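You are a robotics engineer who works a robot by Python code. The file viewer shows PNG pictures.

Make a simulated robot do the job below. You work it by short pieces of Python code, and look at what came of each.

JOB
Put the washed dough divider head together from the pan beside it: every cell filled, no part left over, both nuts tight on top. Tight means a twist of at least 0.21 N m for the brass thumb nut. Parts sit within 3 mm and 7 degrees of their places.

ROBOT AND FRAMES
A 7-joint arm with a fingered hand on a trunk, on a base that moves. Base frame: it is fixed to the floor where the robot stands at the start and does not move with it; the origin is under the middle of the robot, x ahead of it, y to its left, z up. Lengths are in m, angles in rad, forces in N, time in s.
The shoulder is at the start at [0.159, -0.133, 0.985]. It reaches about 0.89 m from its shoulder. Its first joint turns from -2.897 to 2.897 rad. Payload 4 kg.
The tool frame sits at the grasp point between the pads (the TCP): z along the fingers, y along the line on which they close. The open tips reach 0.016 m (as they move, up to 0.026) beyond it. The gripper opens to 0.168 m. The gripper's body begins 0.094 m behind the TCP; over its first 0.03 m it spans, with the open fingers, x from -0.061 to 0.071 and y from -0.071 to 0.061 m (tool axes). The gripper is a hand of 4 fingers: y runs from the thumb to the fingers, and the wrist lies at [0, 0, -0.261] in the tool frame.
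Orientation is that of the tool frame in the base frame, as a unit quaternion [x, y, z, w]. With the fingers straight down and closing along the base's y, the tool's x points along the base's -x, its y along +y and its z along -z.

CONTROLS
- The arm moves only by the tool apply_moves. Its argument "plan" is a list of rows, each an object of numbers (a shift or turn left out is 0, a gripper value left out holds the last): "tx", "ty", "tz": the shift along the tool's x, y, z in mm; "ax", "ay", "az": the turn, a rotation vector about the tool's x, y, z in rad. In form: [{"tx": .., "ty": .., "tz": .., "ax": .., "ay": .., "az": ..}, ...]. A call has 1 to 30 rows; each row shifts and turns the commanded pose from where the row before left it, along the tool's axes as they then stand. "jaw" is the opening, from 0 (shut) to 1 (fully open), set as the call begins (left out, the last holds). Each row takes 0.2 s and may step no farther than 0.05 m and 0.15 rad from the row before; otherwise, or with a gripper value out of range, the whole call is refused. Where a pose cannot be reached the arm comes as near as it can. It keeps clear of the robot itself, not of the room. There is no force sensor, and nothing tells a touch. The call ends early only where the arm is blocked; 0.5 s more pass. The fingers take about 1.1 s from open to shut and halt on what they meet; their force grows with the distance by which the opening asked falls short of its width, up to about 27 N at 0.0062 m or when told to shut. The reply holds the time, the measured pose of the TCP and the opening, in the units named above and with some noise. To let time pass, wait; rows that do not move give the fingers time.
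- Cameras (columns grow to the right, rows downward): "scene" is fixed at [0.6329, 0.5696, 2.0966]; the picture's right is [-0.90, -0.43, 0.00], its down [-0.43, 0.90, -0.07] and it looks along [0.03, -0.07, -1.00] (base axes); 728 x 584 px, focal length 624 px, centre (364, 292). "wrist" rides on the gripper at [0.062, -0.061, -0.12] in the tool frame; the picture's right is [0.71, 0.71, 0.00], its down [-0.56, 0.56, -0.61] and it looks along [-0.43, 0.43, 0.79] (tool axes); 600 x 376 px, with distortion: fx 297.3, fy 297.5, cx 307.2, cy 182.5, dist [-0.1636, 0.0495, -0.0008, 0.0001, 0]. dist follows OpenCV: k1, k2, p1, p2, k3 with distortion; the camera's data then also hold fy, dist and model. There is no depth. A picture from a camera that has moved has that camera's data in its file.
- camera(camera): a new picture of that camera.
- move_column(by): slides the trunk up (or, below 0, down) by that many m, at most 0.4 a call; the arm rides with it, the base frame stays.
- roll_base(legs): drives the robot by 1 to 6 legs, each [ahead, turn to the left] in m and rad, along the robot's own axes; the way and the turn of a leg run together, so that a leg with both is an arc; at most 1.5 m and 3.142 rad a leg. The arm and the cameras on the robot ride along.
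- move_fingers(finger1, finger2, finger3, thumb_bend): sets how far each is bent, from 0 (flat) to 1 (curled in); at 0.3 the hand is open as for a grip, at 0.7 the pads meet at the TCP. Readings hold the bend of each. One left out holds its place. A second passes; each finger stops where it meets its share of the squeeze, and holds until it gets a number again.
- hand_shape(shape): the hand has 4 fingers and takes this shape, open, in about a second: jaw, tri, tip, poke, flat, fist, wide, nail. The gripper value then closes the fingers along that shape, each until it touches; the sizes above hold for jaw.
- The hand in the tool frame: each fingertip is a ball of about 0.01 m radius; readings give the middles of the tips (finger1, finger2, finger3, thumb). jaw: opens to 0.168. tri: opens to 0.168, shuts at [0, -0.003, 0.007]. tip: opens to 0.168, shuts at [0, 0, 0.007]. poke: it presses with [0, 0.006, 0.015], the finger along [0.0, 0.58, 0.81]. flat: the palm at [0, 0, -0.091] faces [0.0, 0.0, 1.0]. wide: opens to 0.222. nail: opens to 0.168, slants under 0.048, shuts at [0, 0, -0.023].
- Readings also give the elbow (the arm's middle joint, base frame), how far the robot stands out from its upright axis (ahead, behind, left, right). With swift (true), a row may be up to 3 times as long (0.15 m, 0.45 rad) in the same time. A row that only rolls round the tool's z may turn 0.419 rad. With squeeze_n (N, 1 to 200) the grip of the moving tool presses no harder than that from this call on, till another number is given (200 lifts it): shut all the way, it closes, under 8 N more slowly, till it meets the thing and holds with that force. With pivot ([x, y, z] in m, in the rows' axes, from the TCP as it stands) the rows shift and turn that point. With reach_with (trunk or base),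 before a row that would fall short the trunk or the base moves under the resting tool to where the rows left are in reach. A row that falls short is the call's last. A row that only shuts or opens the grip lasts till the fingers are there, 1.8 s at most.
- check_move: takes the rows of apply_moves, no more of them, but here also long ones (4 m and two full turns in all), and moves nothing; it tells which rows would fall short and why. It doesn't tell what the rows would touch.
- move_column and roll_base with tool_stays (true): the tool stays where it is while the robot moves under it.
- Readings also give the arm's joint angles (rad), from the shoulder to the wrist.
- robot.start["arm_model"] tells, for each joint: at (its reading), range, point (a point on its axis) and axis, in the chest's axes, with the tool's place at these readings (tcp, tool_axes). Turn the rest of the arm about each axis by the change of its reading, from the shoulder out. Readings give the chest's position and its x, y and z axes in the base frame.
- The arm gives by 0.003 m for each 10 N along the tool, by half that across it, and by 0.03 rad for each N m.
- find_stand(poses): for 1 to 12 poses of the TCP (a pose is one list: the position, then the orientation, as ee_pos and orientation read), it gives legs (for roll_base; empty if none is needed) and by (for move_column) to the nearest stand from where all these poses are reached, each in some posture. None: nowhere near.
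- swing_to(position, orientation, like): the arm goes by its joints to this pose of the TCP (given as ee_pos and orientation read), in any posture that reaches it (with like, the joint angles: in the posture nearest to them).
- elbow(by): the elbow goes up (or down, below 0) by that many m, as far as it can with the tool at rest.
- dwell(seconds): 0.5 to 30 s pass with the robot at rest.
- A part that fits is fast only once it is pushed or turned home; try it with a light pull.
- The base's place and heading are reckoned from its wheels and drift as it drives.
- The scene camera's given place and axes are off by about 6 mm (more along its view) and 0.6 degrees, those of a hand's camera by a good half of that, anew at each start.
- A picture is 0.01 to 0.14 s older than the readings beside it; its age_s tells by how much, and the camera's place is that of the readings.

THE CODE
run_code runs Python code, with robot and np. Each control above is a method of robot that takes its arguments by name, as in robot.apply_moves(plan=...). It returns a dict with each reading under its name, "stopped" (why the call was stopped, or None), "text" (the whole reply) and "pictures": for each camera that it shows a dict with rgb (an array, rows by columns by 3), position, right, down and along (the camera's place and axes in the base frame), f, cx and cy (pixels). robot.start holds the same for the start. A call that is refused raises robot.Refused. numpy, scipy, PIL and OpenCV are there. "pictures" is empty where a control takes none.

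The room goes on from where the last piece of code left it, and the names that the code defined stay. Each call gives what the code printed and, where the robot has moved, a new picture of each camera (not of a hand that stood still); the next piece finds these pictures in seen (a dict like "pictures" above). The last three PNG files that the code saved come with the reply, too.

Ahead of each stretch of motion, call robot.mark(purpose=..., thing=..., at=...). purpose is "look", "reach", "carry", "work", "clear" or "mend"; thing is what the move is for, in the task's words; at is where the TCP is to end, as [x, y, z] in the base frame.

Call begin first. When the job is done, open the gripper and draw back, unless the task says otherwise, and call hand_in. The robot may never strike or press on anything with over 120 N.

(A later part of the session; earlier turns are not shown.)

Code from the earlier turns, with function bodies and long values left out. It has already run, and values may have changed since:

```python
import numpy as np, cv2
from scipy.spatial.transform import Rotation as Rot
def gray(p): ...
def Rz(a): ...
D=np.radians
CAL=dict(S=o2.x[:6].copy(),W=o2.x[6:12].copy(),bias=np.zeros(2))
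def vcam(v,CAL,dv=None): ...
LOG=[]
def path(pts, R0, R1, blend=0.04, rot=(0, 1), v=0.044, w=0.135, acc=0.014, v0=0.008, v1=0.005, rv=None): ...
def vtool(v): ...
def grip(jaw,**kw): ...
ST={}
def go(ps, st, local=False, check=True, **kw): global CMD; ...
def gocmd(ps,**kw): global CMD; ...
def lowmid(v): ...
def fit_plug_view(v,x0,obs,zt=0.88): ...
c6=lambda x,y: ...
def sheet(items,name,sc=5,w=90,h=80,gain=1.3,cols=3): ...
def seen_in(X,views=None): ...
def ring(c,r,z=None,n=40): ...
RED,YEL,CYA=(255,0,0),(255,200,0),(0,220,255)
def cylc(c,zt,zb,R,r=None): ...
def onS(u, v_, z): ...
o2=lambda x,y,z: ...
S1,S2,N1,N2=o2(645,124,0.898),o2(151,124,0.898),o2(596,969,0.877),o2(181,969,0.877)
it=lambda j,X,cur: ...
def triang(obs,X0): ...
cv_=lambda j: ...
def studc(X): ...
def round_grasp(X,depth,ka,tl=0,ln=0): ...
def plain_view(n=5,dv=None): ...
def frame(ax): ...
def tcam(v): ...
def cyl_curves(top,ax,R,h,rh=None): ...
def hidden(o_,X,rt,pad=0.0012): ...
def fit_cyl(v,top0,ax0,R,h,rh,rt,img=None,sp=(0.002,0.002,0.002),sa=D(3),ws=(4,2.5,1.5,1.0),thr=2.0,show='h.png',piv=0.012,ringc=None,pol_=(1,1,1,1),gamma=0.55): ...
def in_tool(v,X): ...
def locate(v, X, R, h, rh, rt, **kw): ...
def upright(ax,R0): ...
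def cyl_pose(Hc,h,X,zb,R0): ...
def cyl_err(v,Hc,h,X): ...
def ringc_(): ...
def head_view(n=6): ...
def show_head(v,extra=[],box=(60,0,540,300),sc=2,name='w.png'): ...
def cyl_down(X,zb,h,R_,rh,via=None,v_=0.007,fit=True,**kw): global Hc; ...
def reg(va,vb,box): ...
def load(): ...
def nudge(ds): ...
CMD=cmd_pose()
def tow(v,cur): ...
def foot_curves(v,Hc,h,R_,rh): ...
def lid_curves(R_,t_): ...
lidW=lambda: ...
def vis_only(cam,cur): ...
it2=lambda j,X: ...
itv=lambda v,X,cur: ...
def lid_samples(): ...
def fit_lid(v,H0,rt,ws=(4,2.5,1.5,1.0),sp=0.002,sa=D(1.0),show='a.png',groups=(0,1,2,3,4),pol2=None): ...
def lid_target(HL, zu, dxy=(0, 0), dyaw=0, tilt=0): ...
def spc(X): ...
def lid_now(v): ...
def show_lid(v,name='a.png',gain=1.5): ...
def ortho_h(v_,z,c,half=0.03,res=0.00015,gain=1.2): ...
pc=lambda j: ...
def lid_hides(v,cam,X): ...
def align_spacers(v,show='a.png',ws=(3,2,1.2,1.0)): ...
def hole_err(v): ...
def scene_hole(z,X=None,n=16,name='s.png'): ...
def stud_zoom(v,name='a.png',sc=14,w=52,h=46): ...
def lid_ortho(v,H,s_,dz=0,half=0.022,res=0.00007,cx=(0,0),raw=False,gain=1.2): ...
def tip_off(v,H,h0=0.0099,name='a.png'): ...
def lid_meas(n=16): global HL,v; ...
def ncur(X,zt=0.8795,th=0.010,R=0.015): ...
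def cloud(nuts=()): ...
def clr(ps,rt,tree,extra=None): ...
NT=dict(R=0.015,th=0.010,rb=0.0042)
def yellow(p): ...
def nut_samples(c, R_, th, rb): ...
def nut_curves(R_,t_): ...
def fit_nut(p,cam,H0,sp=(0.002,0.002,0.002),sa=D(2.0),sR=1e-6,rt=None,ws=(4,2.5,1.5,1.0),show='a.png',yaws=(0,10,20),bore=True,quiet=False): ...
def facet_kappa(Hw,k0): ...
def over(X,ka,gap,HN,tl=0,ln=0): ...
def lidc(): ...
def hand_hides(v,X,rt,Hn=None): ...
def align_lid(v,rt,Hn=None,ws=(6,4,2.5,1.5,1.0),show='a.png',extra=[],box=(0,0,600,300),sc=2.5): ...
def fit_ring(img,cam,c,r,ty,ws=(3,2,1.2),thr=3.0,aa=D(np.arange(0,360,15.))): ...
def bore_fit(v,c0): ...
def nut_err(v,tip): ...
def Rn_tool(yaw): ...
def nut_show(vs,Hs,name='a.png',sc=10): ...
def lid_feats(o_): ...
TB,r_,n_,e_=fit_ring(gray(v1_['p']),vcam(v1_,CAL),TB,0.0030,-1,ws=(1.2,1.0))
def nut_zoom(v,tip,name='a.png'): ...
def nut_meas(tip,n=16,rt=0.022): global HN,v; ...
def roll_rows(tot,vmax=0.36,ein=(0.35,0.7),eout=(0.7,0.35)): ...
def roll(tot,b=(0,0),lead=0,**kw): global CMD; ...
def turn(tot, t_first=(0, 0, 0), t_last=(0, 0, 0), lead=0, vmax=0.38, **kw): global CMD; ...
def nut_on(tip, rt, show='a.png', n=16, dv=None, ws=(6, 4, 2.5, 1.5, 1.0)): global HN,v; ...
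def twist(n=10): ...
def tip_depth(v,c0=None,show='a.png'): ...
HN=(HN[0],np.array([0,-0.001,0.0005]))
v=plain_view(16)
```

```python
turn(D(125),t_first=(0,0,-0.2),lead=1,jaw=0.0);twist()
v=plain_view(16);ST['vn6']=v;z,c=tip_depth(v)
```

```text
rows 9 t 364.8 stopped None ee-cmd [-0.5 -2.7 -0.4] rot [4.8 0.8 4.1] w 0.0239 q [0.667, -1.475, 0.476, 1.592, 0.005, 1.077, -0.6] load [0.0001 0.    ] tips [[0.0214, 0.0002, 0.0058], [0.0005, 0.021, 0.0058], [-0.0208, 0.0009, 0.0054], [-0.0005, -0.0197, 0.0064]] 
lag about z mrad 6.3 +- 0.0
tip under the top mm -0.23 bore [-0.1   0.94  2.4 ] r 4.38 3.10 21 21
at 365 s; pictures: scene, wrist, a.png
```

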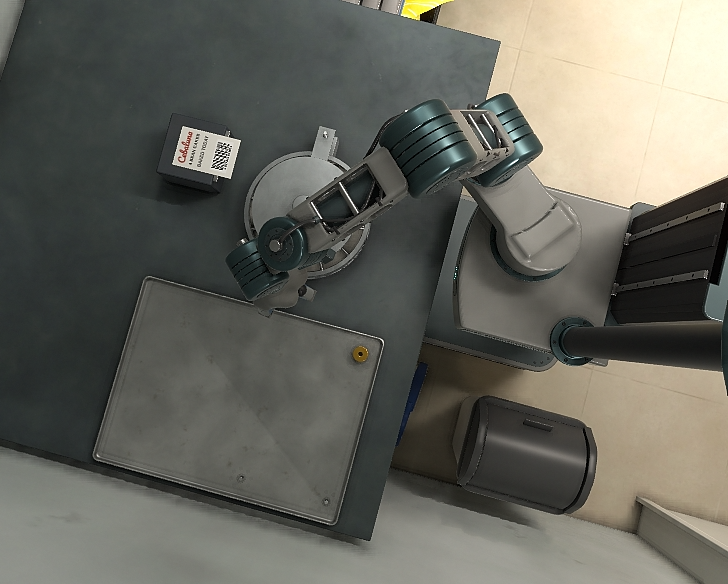

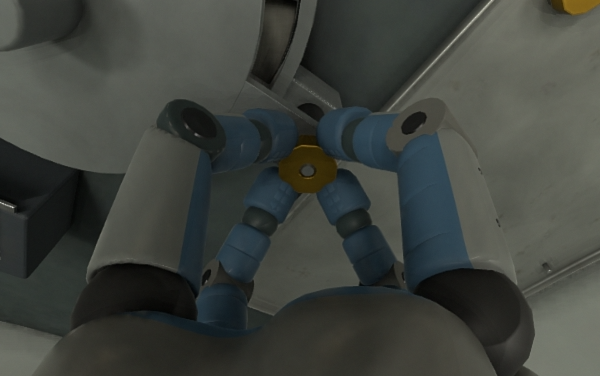

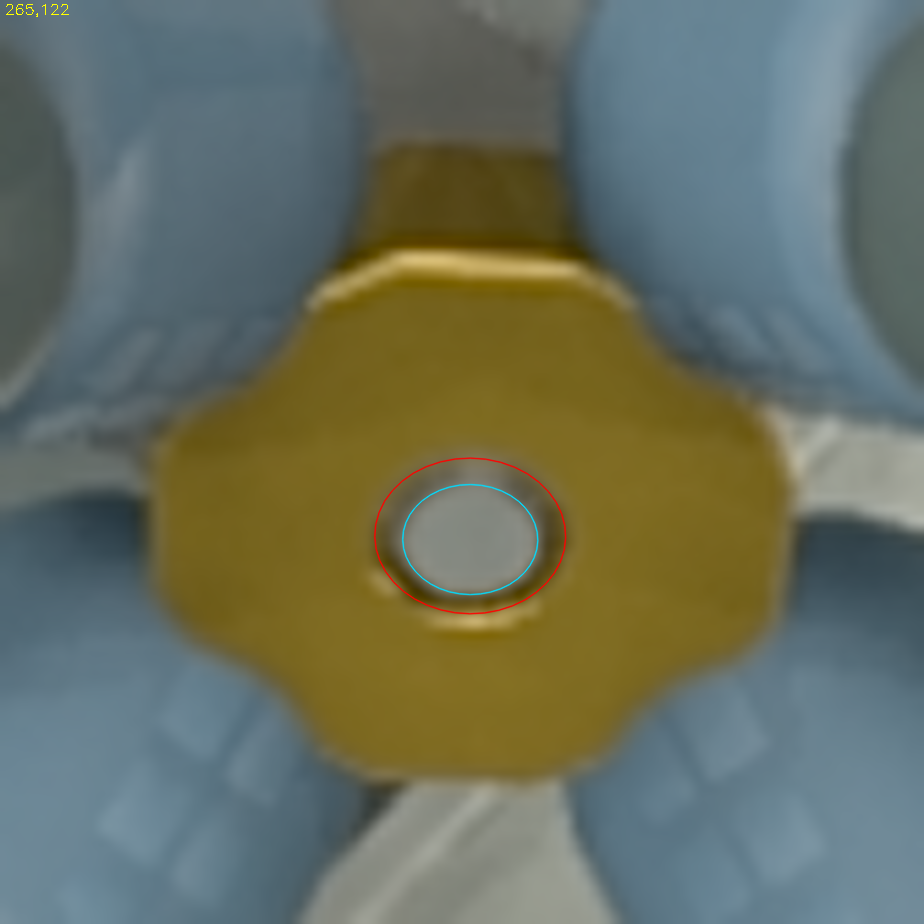

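```python
turn(D(100),t_first=(0,0,-0.2));twist()
v=plain_view(16);ST['vn7']=v;z,c=tip_depth(v)
```

```text
rows 7 t 366.6 stopped None ee-cmd [-0.6 -0.6 -1.4] rot [ 1.7 -5.3  2.5] w 0.0239 q [0.628, -1.435, 0.454, 1.623, 0.0, 1.07, 1.148] load [0.0001 0.    ] tips [[0.0214, 0.0002, 0.0058], [0.0005, 0.021, 0.0058], [-0.0208, 0.0009, 0.0054], [-0.0005, -0.0197, 0.0064]] 
lag about z mrad 2.2 +- 0.0
tip under the top mm -0.46 bore [-0.28  0.91  2.4 ] r 4.49 3.09 21 21
at 367 s; pictures: scene, wrist, a.png
```

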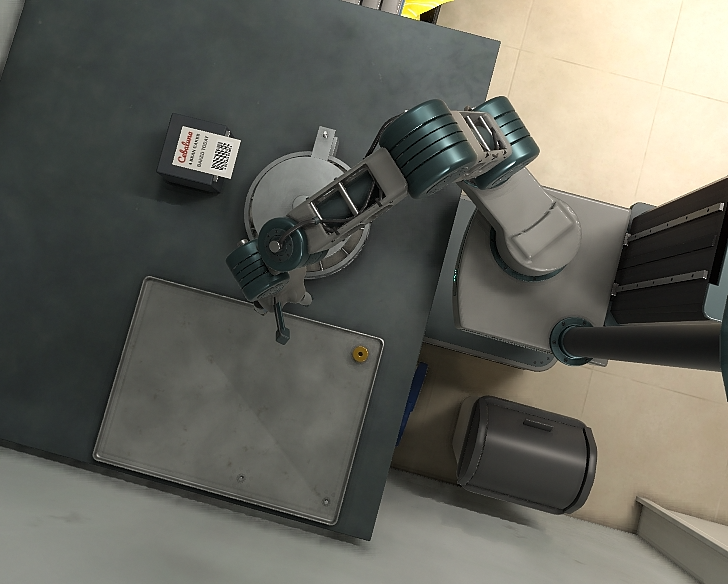

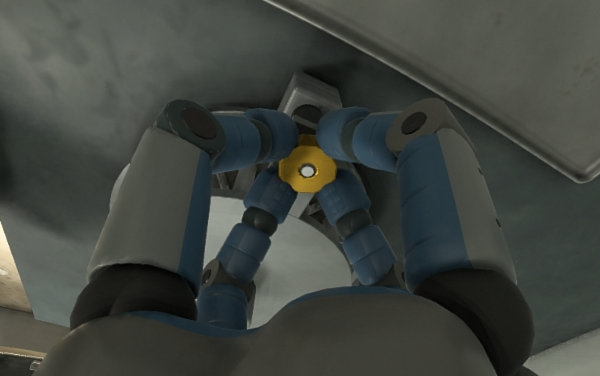

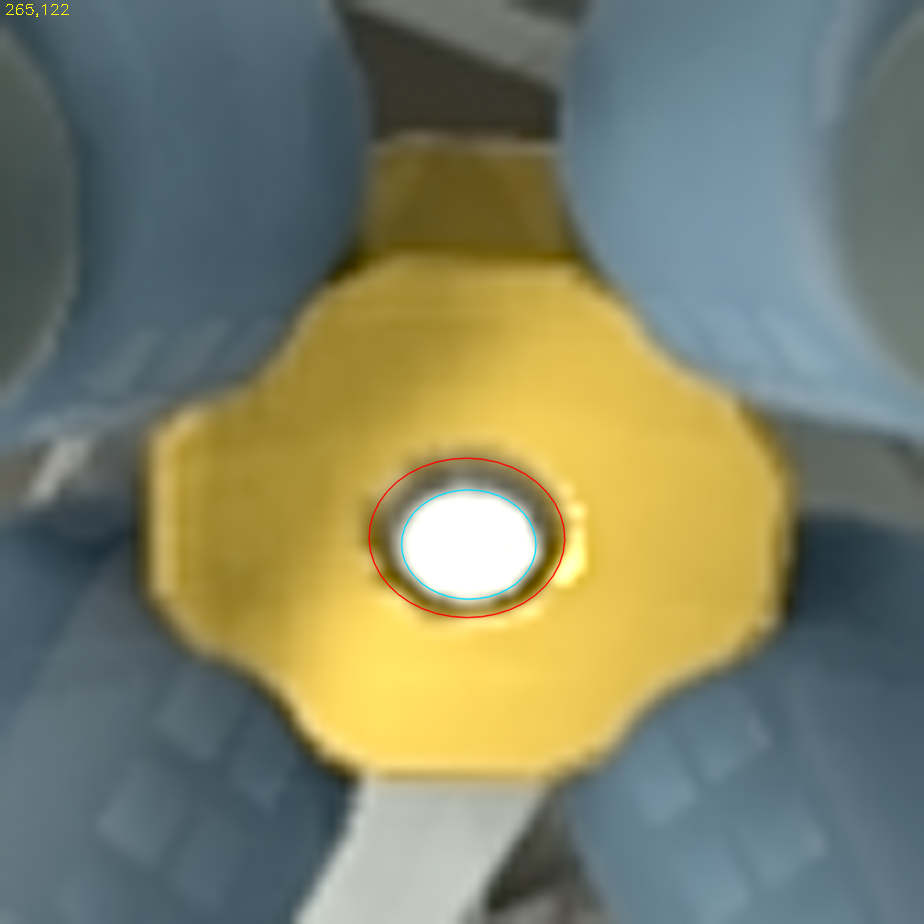

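```python
turn(D(105),t_first=(0,0,-0.2));twist()
v=plain_view(16);ST['vn8']=v;z,c=tip_depth(v)
```

```text
rows 7 t 368.4 stopped None ee-cmd [-1.7  0.2 -2. ] rot [-3.4 -1.9  3.1] w 0.0239 q [0.611, -1.414, 0.447, 1.641, -0.003, 1.056, 2.981] load [0.0002 0.0002] tips [[0.0214, 0.0002, 0.0058], [0.0005, 0.021, 0.0058], [-0.0208, 0.0009, 0.0054], [-0.0005, -0.0197, 0.0064]] 
lag about z mrad 5.0 +- 0.0
tip under the top mm -0.62 bore [-0.14  1.13  2.4 ] r 4.49 3.08 20 21
at 368 s; pictures: scene, wrist, a.png
```

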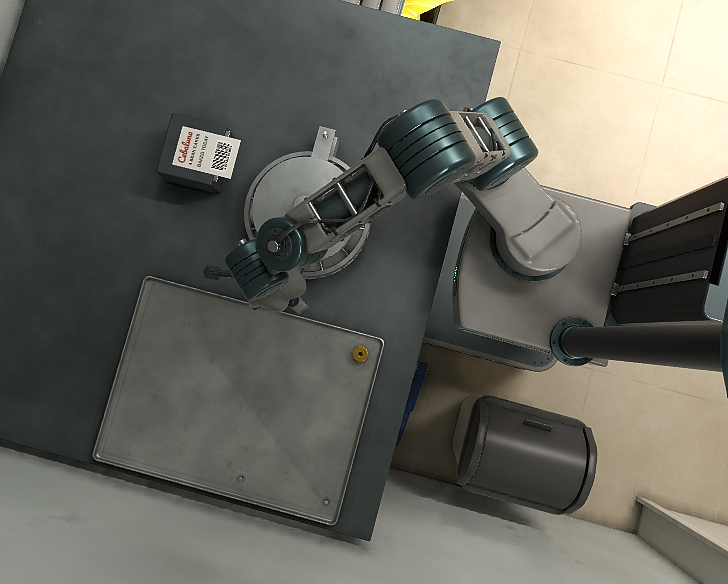

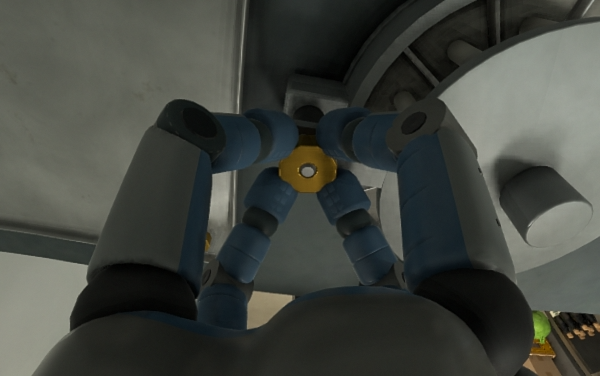

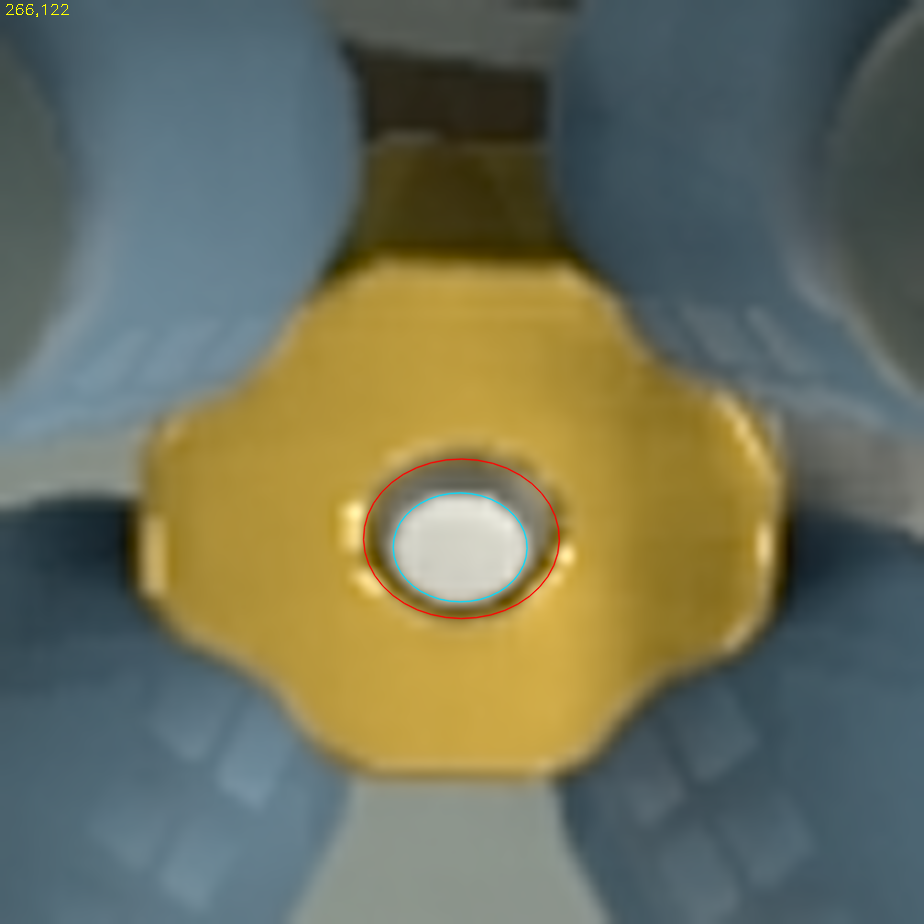

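```python
turn(-D(330),t_first=(0,0.3,0.6),lead=1,jaw=0.25);twist()
nut_on.z=0.957;top=nut_on(TB,0.030,show=None);ST['vn8b']=v;z,c=tip_depth(v)
```

```text
rows 18 t 373.0 stopped None ee-cmd [ 0.4 -0.6  0.8] rot [-2.   2.9  1.6] w 0.0427 q [0.7, -1.508, 0.494, 1.557, 0.002, 1.091, -2.784] load [0.0001 0.0002] tips [[0.0306, -0.0006, 0.0068], [0.0001, 0.0308, 0.0055], [-0.03, 0.0001, 0.0068], [-0.0002, -0.031, 0.0068]] 
lag about z mrad -1.1 +- 0.0
n 46 mad 0.20 dv [-1.8 -0.6  0.1 -0.2 -0.9 -9.8] sd [0.33 0.3  0.46 1.82 1.75 1.92]
nut top - tip mm [ 0.04  0.22 -2.25] in tool [-0.37  0.24  4.32] tcp - stud [0.43 0.08 2.08] r 4.45 n 21
tip under the top mm -0.74 bore [-0.39  0.28  4.32] r 4.46 3.02 20 21
at 373 s; pictures: scene, wrist, a.png
```

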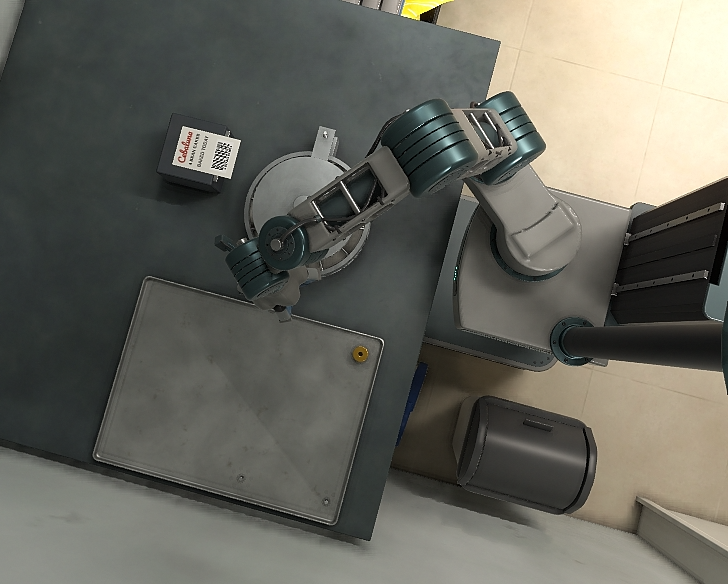

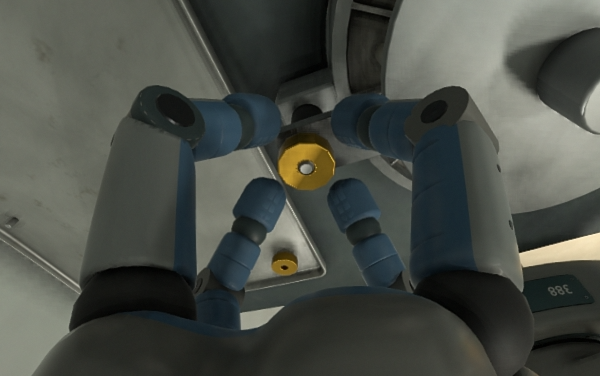

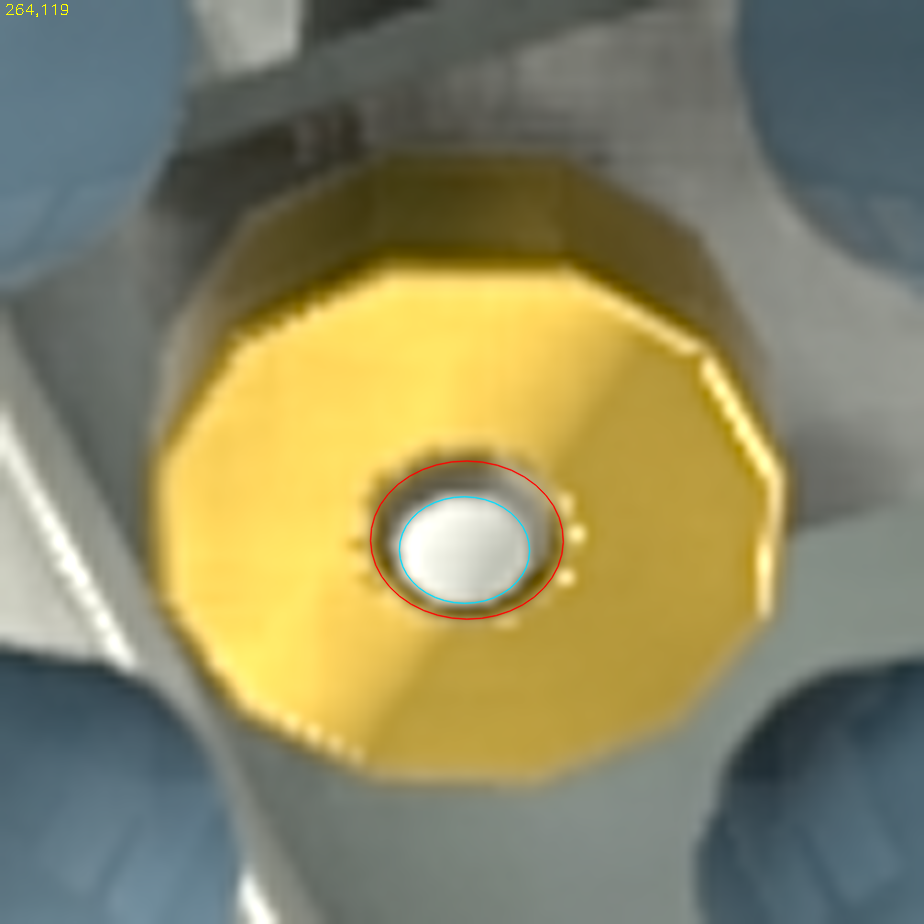

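```python
turn(D(165),t_first=(0,0,-0.3),lead=1,jaw=0.0);twist()
v=plain_view(16);ST['vn9']=v;HN=(HN[0],np.array([0,0.0003,0.003]));z,c=tip_depth(v)
```

```text
rows 11 t 376.4 stopped None ee-cmd [-2.2 -0.7  0.1] rot [ 4.9 -1.3  5.4] w 0.027 q [0.661, -1.47, 0.471, 1.593, 0.003, 1.08, 0.099] load [0. 0.] tips [[0.0197, -0.0001, 0.0054], [0.0003, 0.0205, 0.006], [-0.0205, -0.0002, 0.0066], [-0.0003, -0.0204, 0.0049]] 
lag about z mrad 2.7 +- 0.0
tip under the top mm -0.60 bore [0.25 0.17 3.  ] r 4.45 3.25 10 17
at 376 s; pictures: scene, wrist, a.png
```

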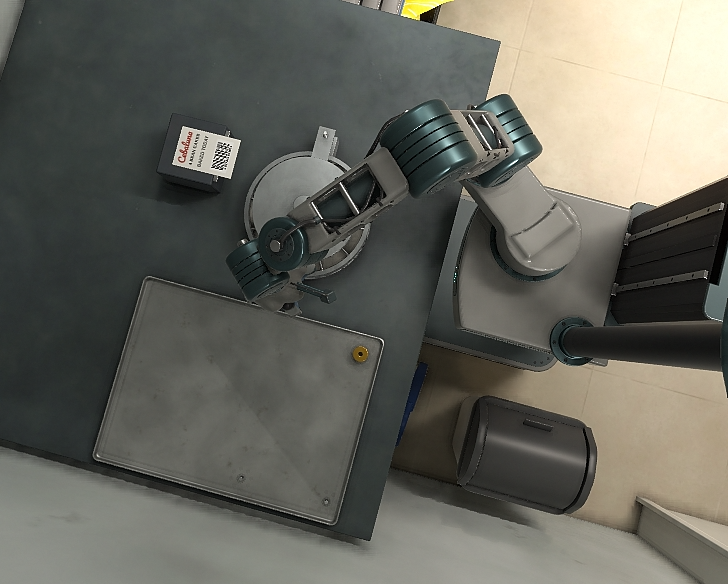

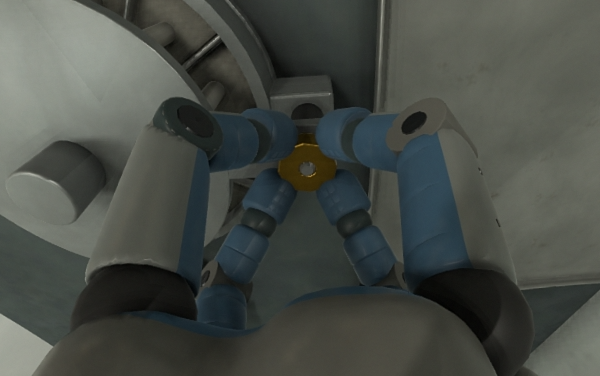

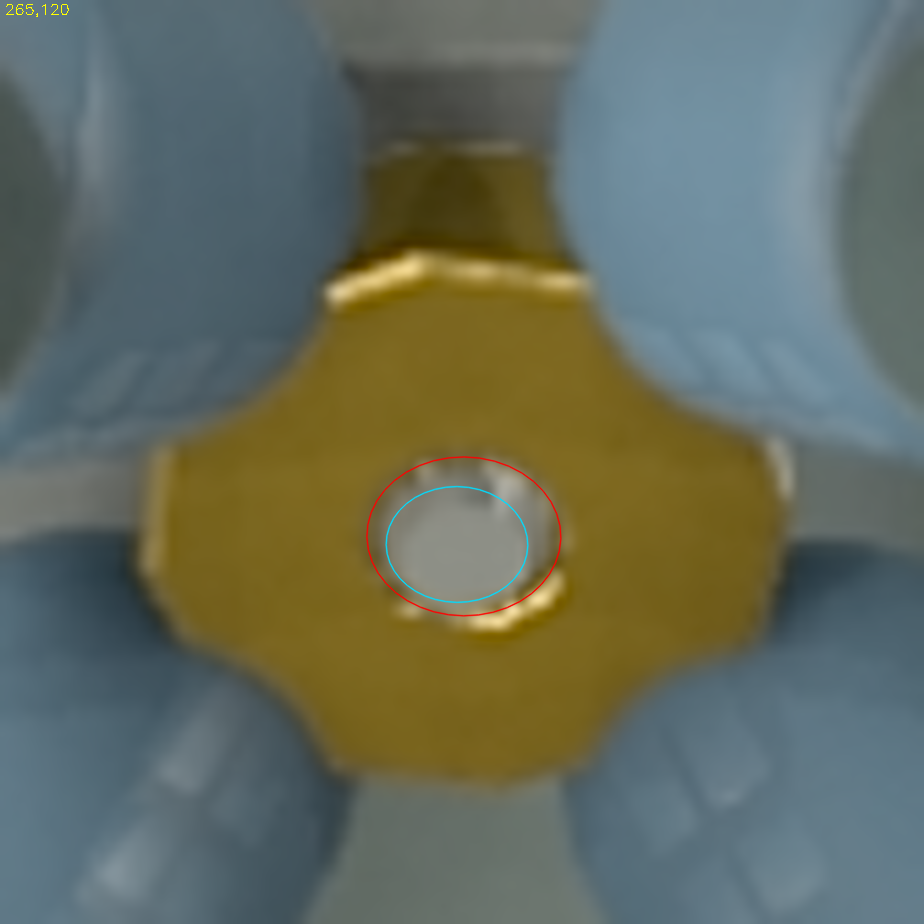

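```python
turn(D(75),t_first=(0,0,-0.2));twist()
v=plain_view(16);ST['vn10']=v;z,c=tip_depth(v)
```

```text
rows 6 t 377.9 stopped None ee-cmd [-1.5  0.7 -1.1] rot [-1.3 -2.1 -8.7] w 0.0265 q [0.667, -1.477, 0.478, 1.588, 0.003, 1.077, 1.398] load [-0.0001  0.0002] tips [[0.0196, -0.0003, 0.006], [0.0003, 0.0205, 0.006], [-0.0205, -0.0002, 0.0066], [0.0004, -0.0187, 0.0047]] 
lag about z mrad -7.4 +- 0.0
tip under the top mm -0.71 bore [-1.18  0.68  3.  ] r 4.50 3.07 19 21
at 378 s; pictures: scene, wrist, a.png
```

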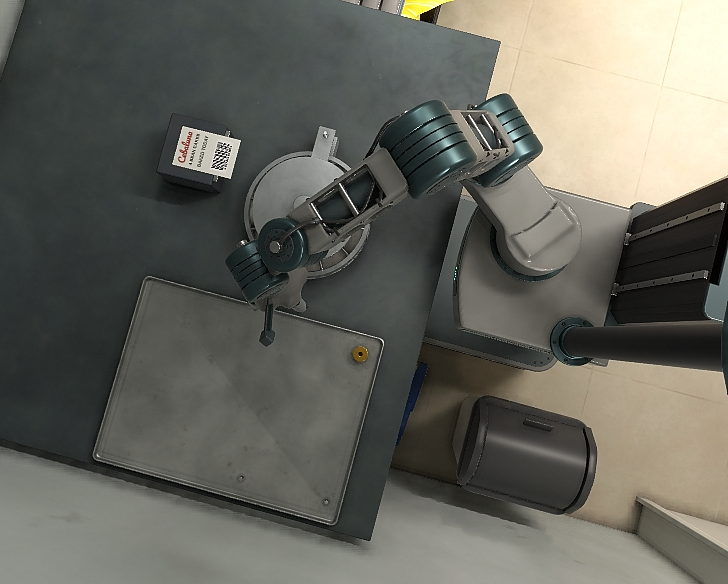

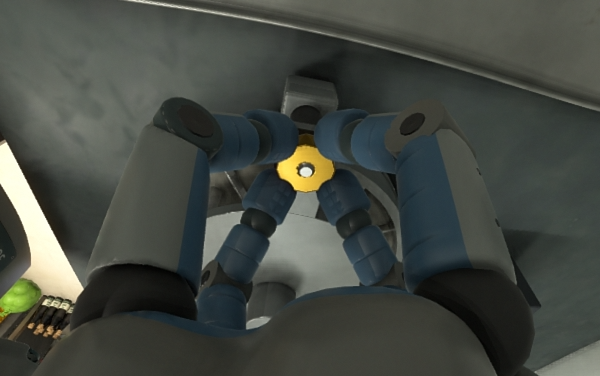

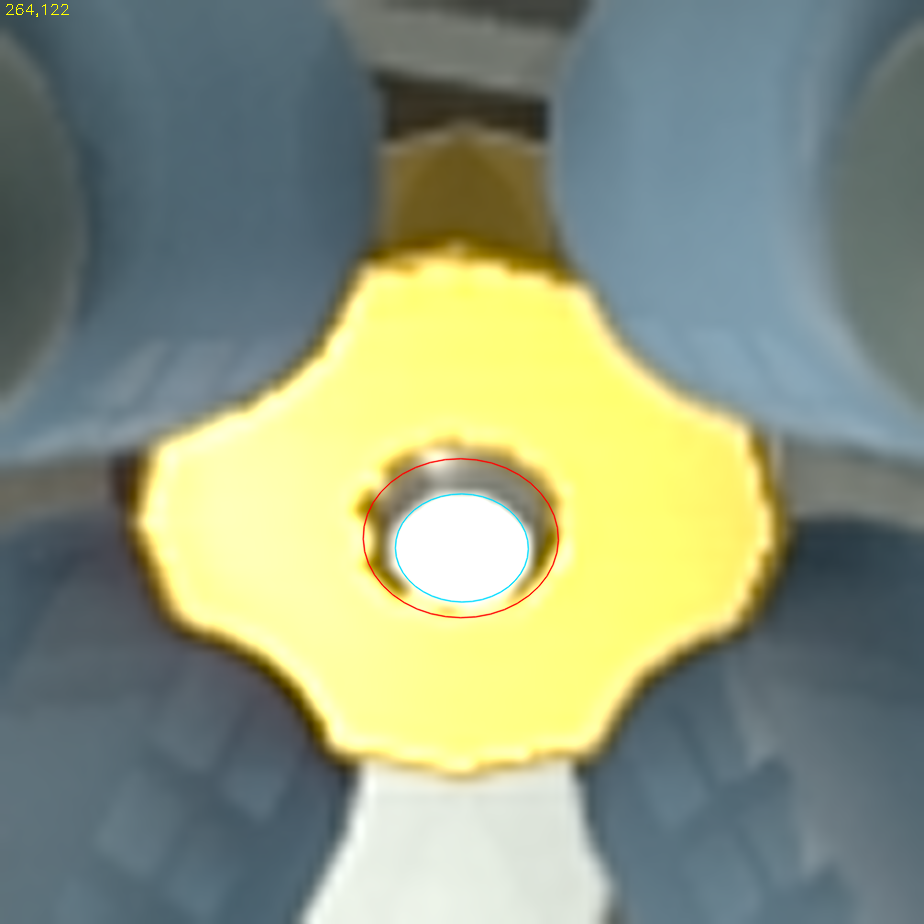

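```python
def snug(a,n=4):
    global CMD
    R=CMD[1];ps=[(CMD[0],R@Rz(a*k/n)) for k in range(1,n+1)];r_=gocmd(ps)
    Rm=Rot.from_quat(r_['orientation']).as_matrix();print('rot',(Rot.from_matrix(CMD[1].T@Rm).as_rotvec()*1e3).round(1),r_['fingertips']);twist(2)
snug(D(20))
v=plain_view(16);ST['vn11']=v;z,c=tip_depth(v)
```

```text
rows 4 t 379.0 stopped None ee-cmd [-0.2 -1.1 -0.6] w 0.0264 q [0.654, -1.457, 0.469, 1.6, -0.007, 1.073, 1.74] chest z 1.1091 
rot [  3.4  -4.  -16.4] [[0.0196, -0.0003, 0.006], [0.0004, 0.0203, 0.0054], [-0.0205, -0.0002, 0.0066], [0.0001, -0.0203, 0.0054]]
lag about z mrad -18.3 +- 0.0
tip under the top mm -0.88 bore [-0.62 -0.07  3.  ] r 4.60 3.09 21 21
at 379 s; pictures: scene, wrist, a.png
```

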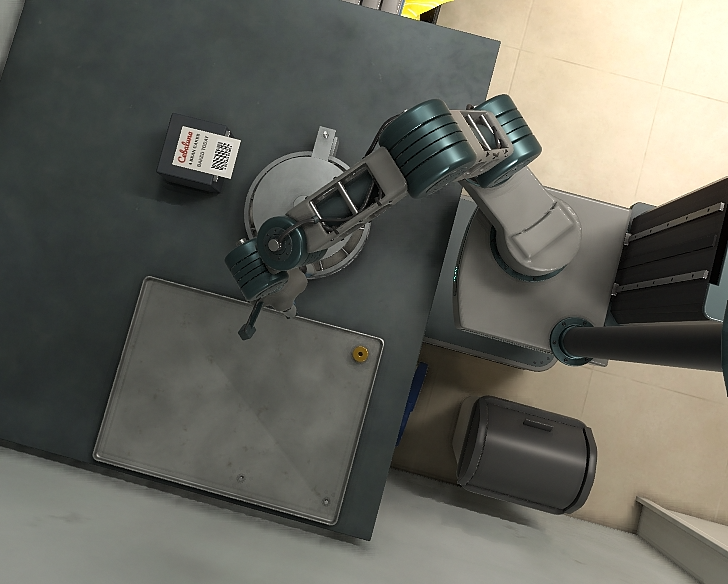

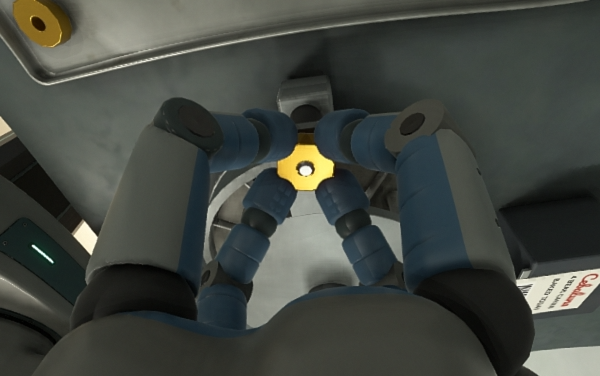

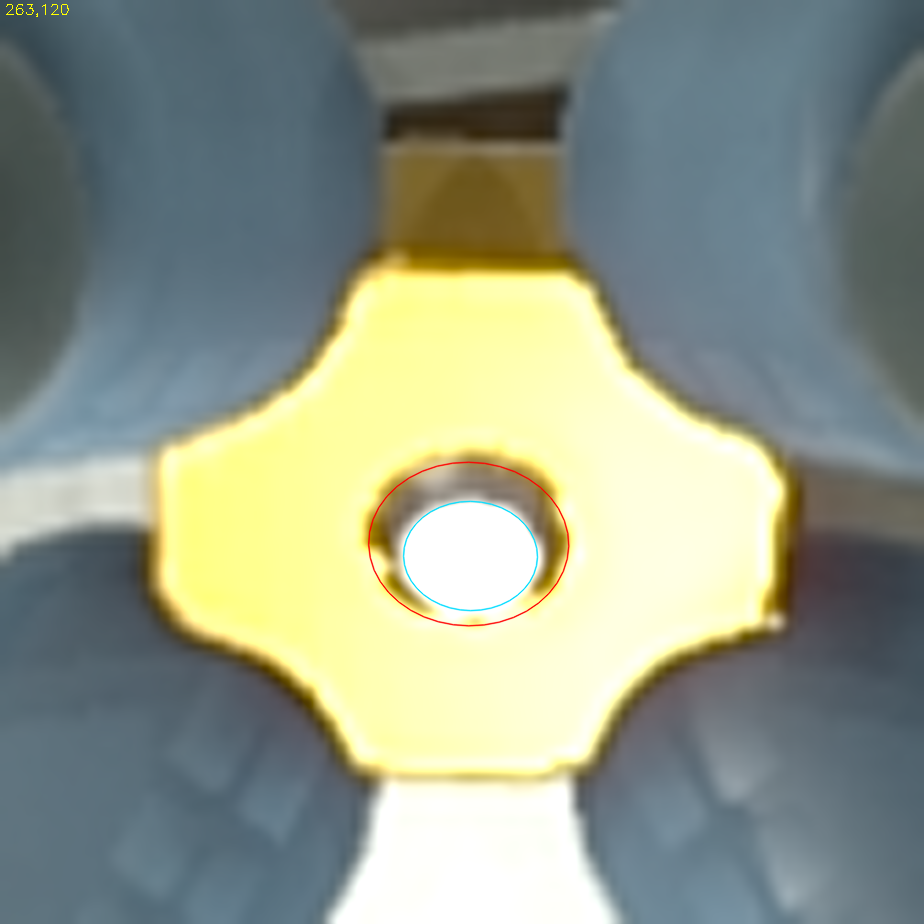

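```python
nudge([(0,0,1.2),(0,0,2.4)]);print(load())
v=plain_view(12);z,c=tip_depth(v);align_lid(v,0.021,(HN[0],c),show='b.png');st=vtool(v);print(st[0],CMD[0])
ZN=0.8802;NT.update(R=0.01485)
tree=cloud(nuts=[np.r_[TB[:2],0.9562]])
p1,R1=round_grasp(np.r_[N2[:2],ZN],0.0043-0.032,190)
ps=path([st[0],st[0]+[0,0,0.040],np.r_[p1[:2],st[0][2]+0.030],p1],st[1],R1,blend=[0.02,0.05],rot=(0.10,0.88))
print(len(ps),(clr(ps,0.0315,tree)*1e3).round(0),p1)
```

```text
rows 2 t 379.8 stopped None ee-cmd [-0.2 -1.1 -2.7] w 0.0263 q [0.653, -1.456, 0.468, 1.6, -0.007, 1.075, 1.738] chest z 1.109 
[0.0003 0.0005]
tip under the top mm -0.99 bore [-0.37 -0.4   3.  ] r 4.62 3.04 21 21
numpy/_core/fromnumeric.py:3860: RuntimeWarning: Mean of empty slice.
  return _methods._mean(a, axis=axis, dtype=dtype,
numpy/_core/_methods.py:144: RuntimeWarning: invalid value encountered in scalar divide
  ret = ret.dtype.type(ret / rcount)
n 0 mad nan dv [ 0.  0.  0.  0.  0. -0.] sd [2. 2. 2. 2. 2. 5.]
[0.8259 0.5534 0.9601] [0.826  0.5542 0.9626]
17 [  8.  25.  23.  24.  26.  33.  43.  55.  69.  83.  98. 109. 118. 122. 118. 112. 110.] [0.6443 0.6097 0.9143]
at 380 s; pictures: scene, wrist, a.png, b.png
```

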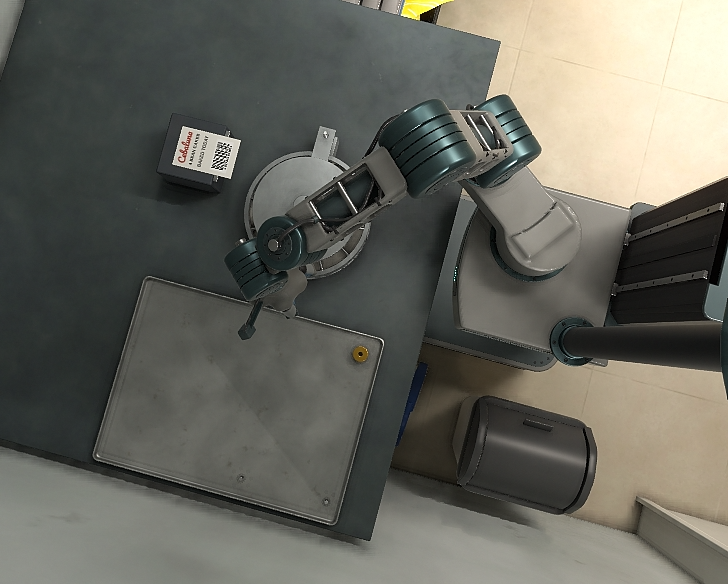

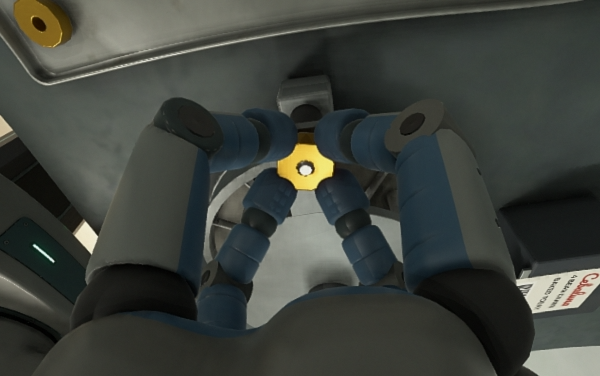

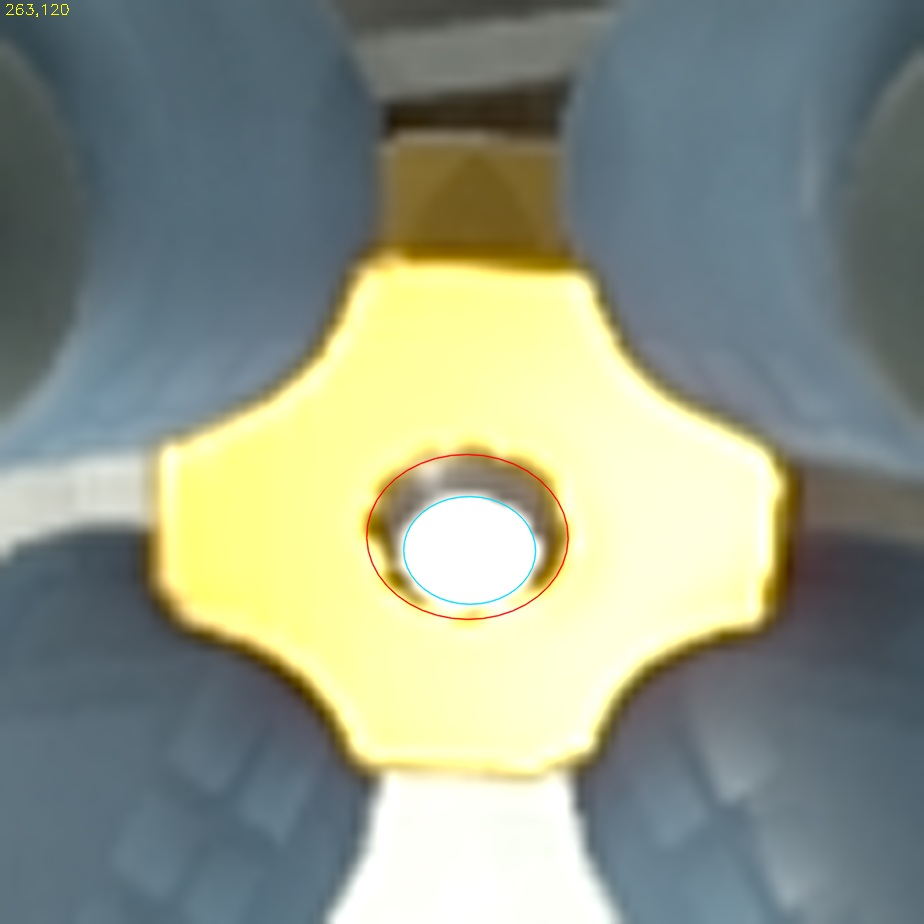

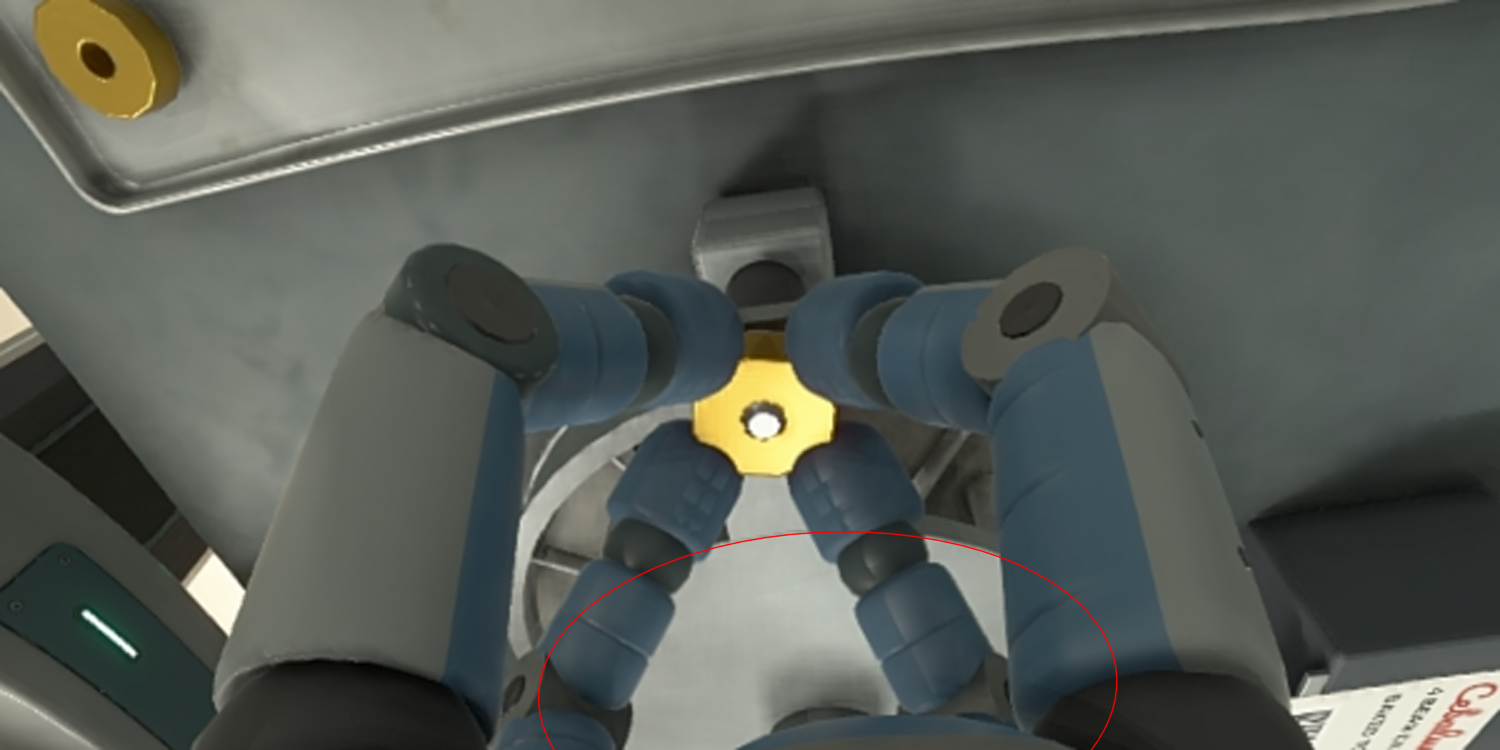

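```python
robot.mark(purpose='clear',thing='brass thumb nut',at=CMD[0].round(4).tolist())
grip(0.265)
st=(CMD[0].copy(),CMD[1].copy())
ps=path([st[0],st[0]+[0,0,0.038],np.r_[p1[:2],st[0][2]+0.028],p1],st[1],R1,blend=[0.02,0.05],rot=(0.10,0.88))
robot.mark(purpose='reach',thing='brass thumb nut',at=(p1-[0,0,0.032]).round(4).tolist())
go(ps,st)
v=plain_view(16);print(load())
Hw=fit_nut(v['p'],vcam(v,CAL),(np.eye(3),np.r_[N2[:2],ZN]),sp=(0.003,0.003,1e-5),sa=1e-4,sR=0.001,rt=0.0315)
print(Hw[1],vtool(v)[0],facet_kappa(Hw,190))
```

```text
t 380.8 w 0.0458 tips [[0.031, 0.0005, 0.0056], [-0.0001, 0.031, 0.0064], [-0.0316, 0.0003, 0.0061], [0.0003, -0.0321, 0.0055]] bend [0.6, 0.6, 0.6, 0.59] None
rows 17 t 384.5 stopped None ee-cmd [ 0.9 -0.1  1.2] w 0.0452 q [0.494, -1.785, 0.422, 1.841, 0.002, 0.881, 0.51] chest z 1.1073 
[0.     0.0001]
nut n 30 24 mad 0.06 d [-2.35 -0.32 -0.  ] [ 0.  -0.   9.8] dims [-0.22 -0.16 -0.03] sd [0.07 0.05 0.01] [0.01 0.01 1.63]
[0.6415 0.6093 0.8802] [0.6439 0.609  0.9144] 189.7622642974029
at 385 s; pictures: scene, wrist, a.png
```

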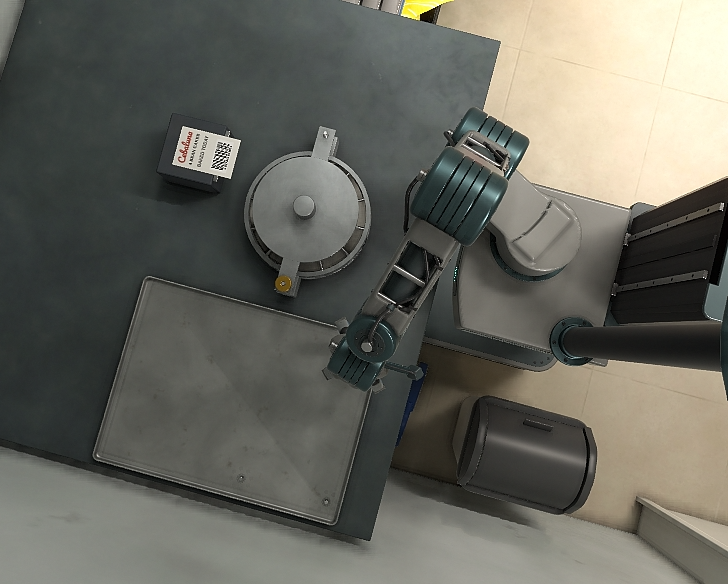

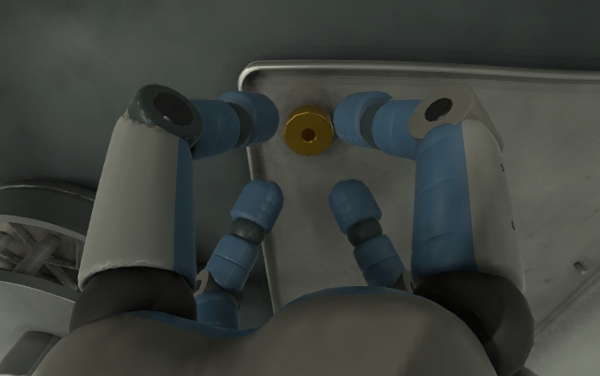

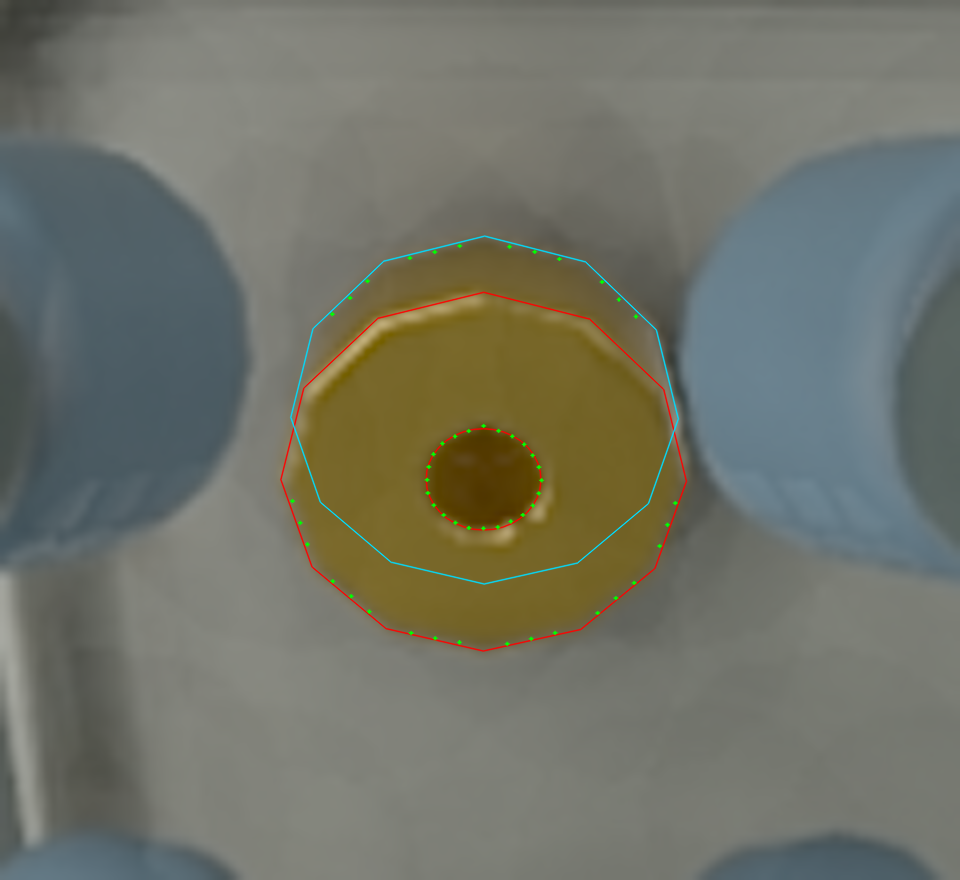

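```python
NT.update(R=0.01477,th=0.0098)
Hw=fit_nut(v['p'],vcam(v,CAL),(Hw[0],np.r_[Hw[1][:2],0.8792]),sp=(0.003,0.003,1e-5),sa=1e-4,rt=0.0315,yaws=(0,),show=None);ST['vh2']=v
st=vtool(v);ka=facet_kappa(Hw,190);p1,R1=round_grasp(Hw[1],0.0042,ka);print(ka,p1)
ps=path([st[0],np.r_[p1[:2],p1[2]+0.014],p1],st[1],R1,blend=0.01,rot=(0,0.7),v=0.012,v1=0.002,acc=0.004)
go(ps,st,local=True,jaw=0.25);print(load())
v=plain_view(12)
Hw2=fit_nut(v['p'],vcam(v,CAL),Hw,sp=(0.003,0.003,1e-5),sa=1e-4,sR=0.001,rt=0.030,yaws=(0,))
pt,Rt=vtool(v);print('nut in tool',(Rt.T@(Hw2[1]-pt)*1e3).round(2),pt,LOG[-1]['fingertips'])
```

```text
nut n 30 24 mad 0.07 d [ 0.55 -0.01 -0.  ] [ 0.  -0.   0.1] dims [-0. -0. -0.] sd [0.05 0.05 0.01] [0.01 0.01 1.69]
189.84710504576105 [0.6425 0.6095 0.8814]
rows 4 t 385.7 stopped None ee-cmd [ 0.2 -1.1  1. ] w 0.0419 q [0.49, -1.785, 0.49, 1.868, 0.002, 0.787, 0.506] chest z 1.1073 
[0.     0.0001]
nut n 30 24 mad 0.09 d [0.42 0.19 0.  ] [ 0.   0.  -0.4] dims [-0.01  0.38  0.02] sd [0.06 0.05 0.01] [0.01 0.01 1.86]
nut in tool [-0.27  0.63  4.32] [0.6418 0.6093 0.8835] [[0.0299, 0.0004, 0.005], [0.0005, 0.0305, 0.0062], [-0.0299, 0.0, 0.0082], [0.0002, -0.03, 0.0078]]
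at 386 s; pictures: scene, wrist, a.png
```

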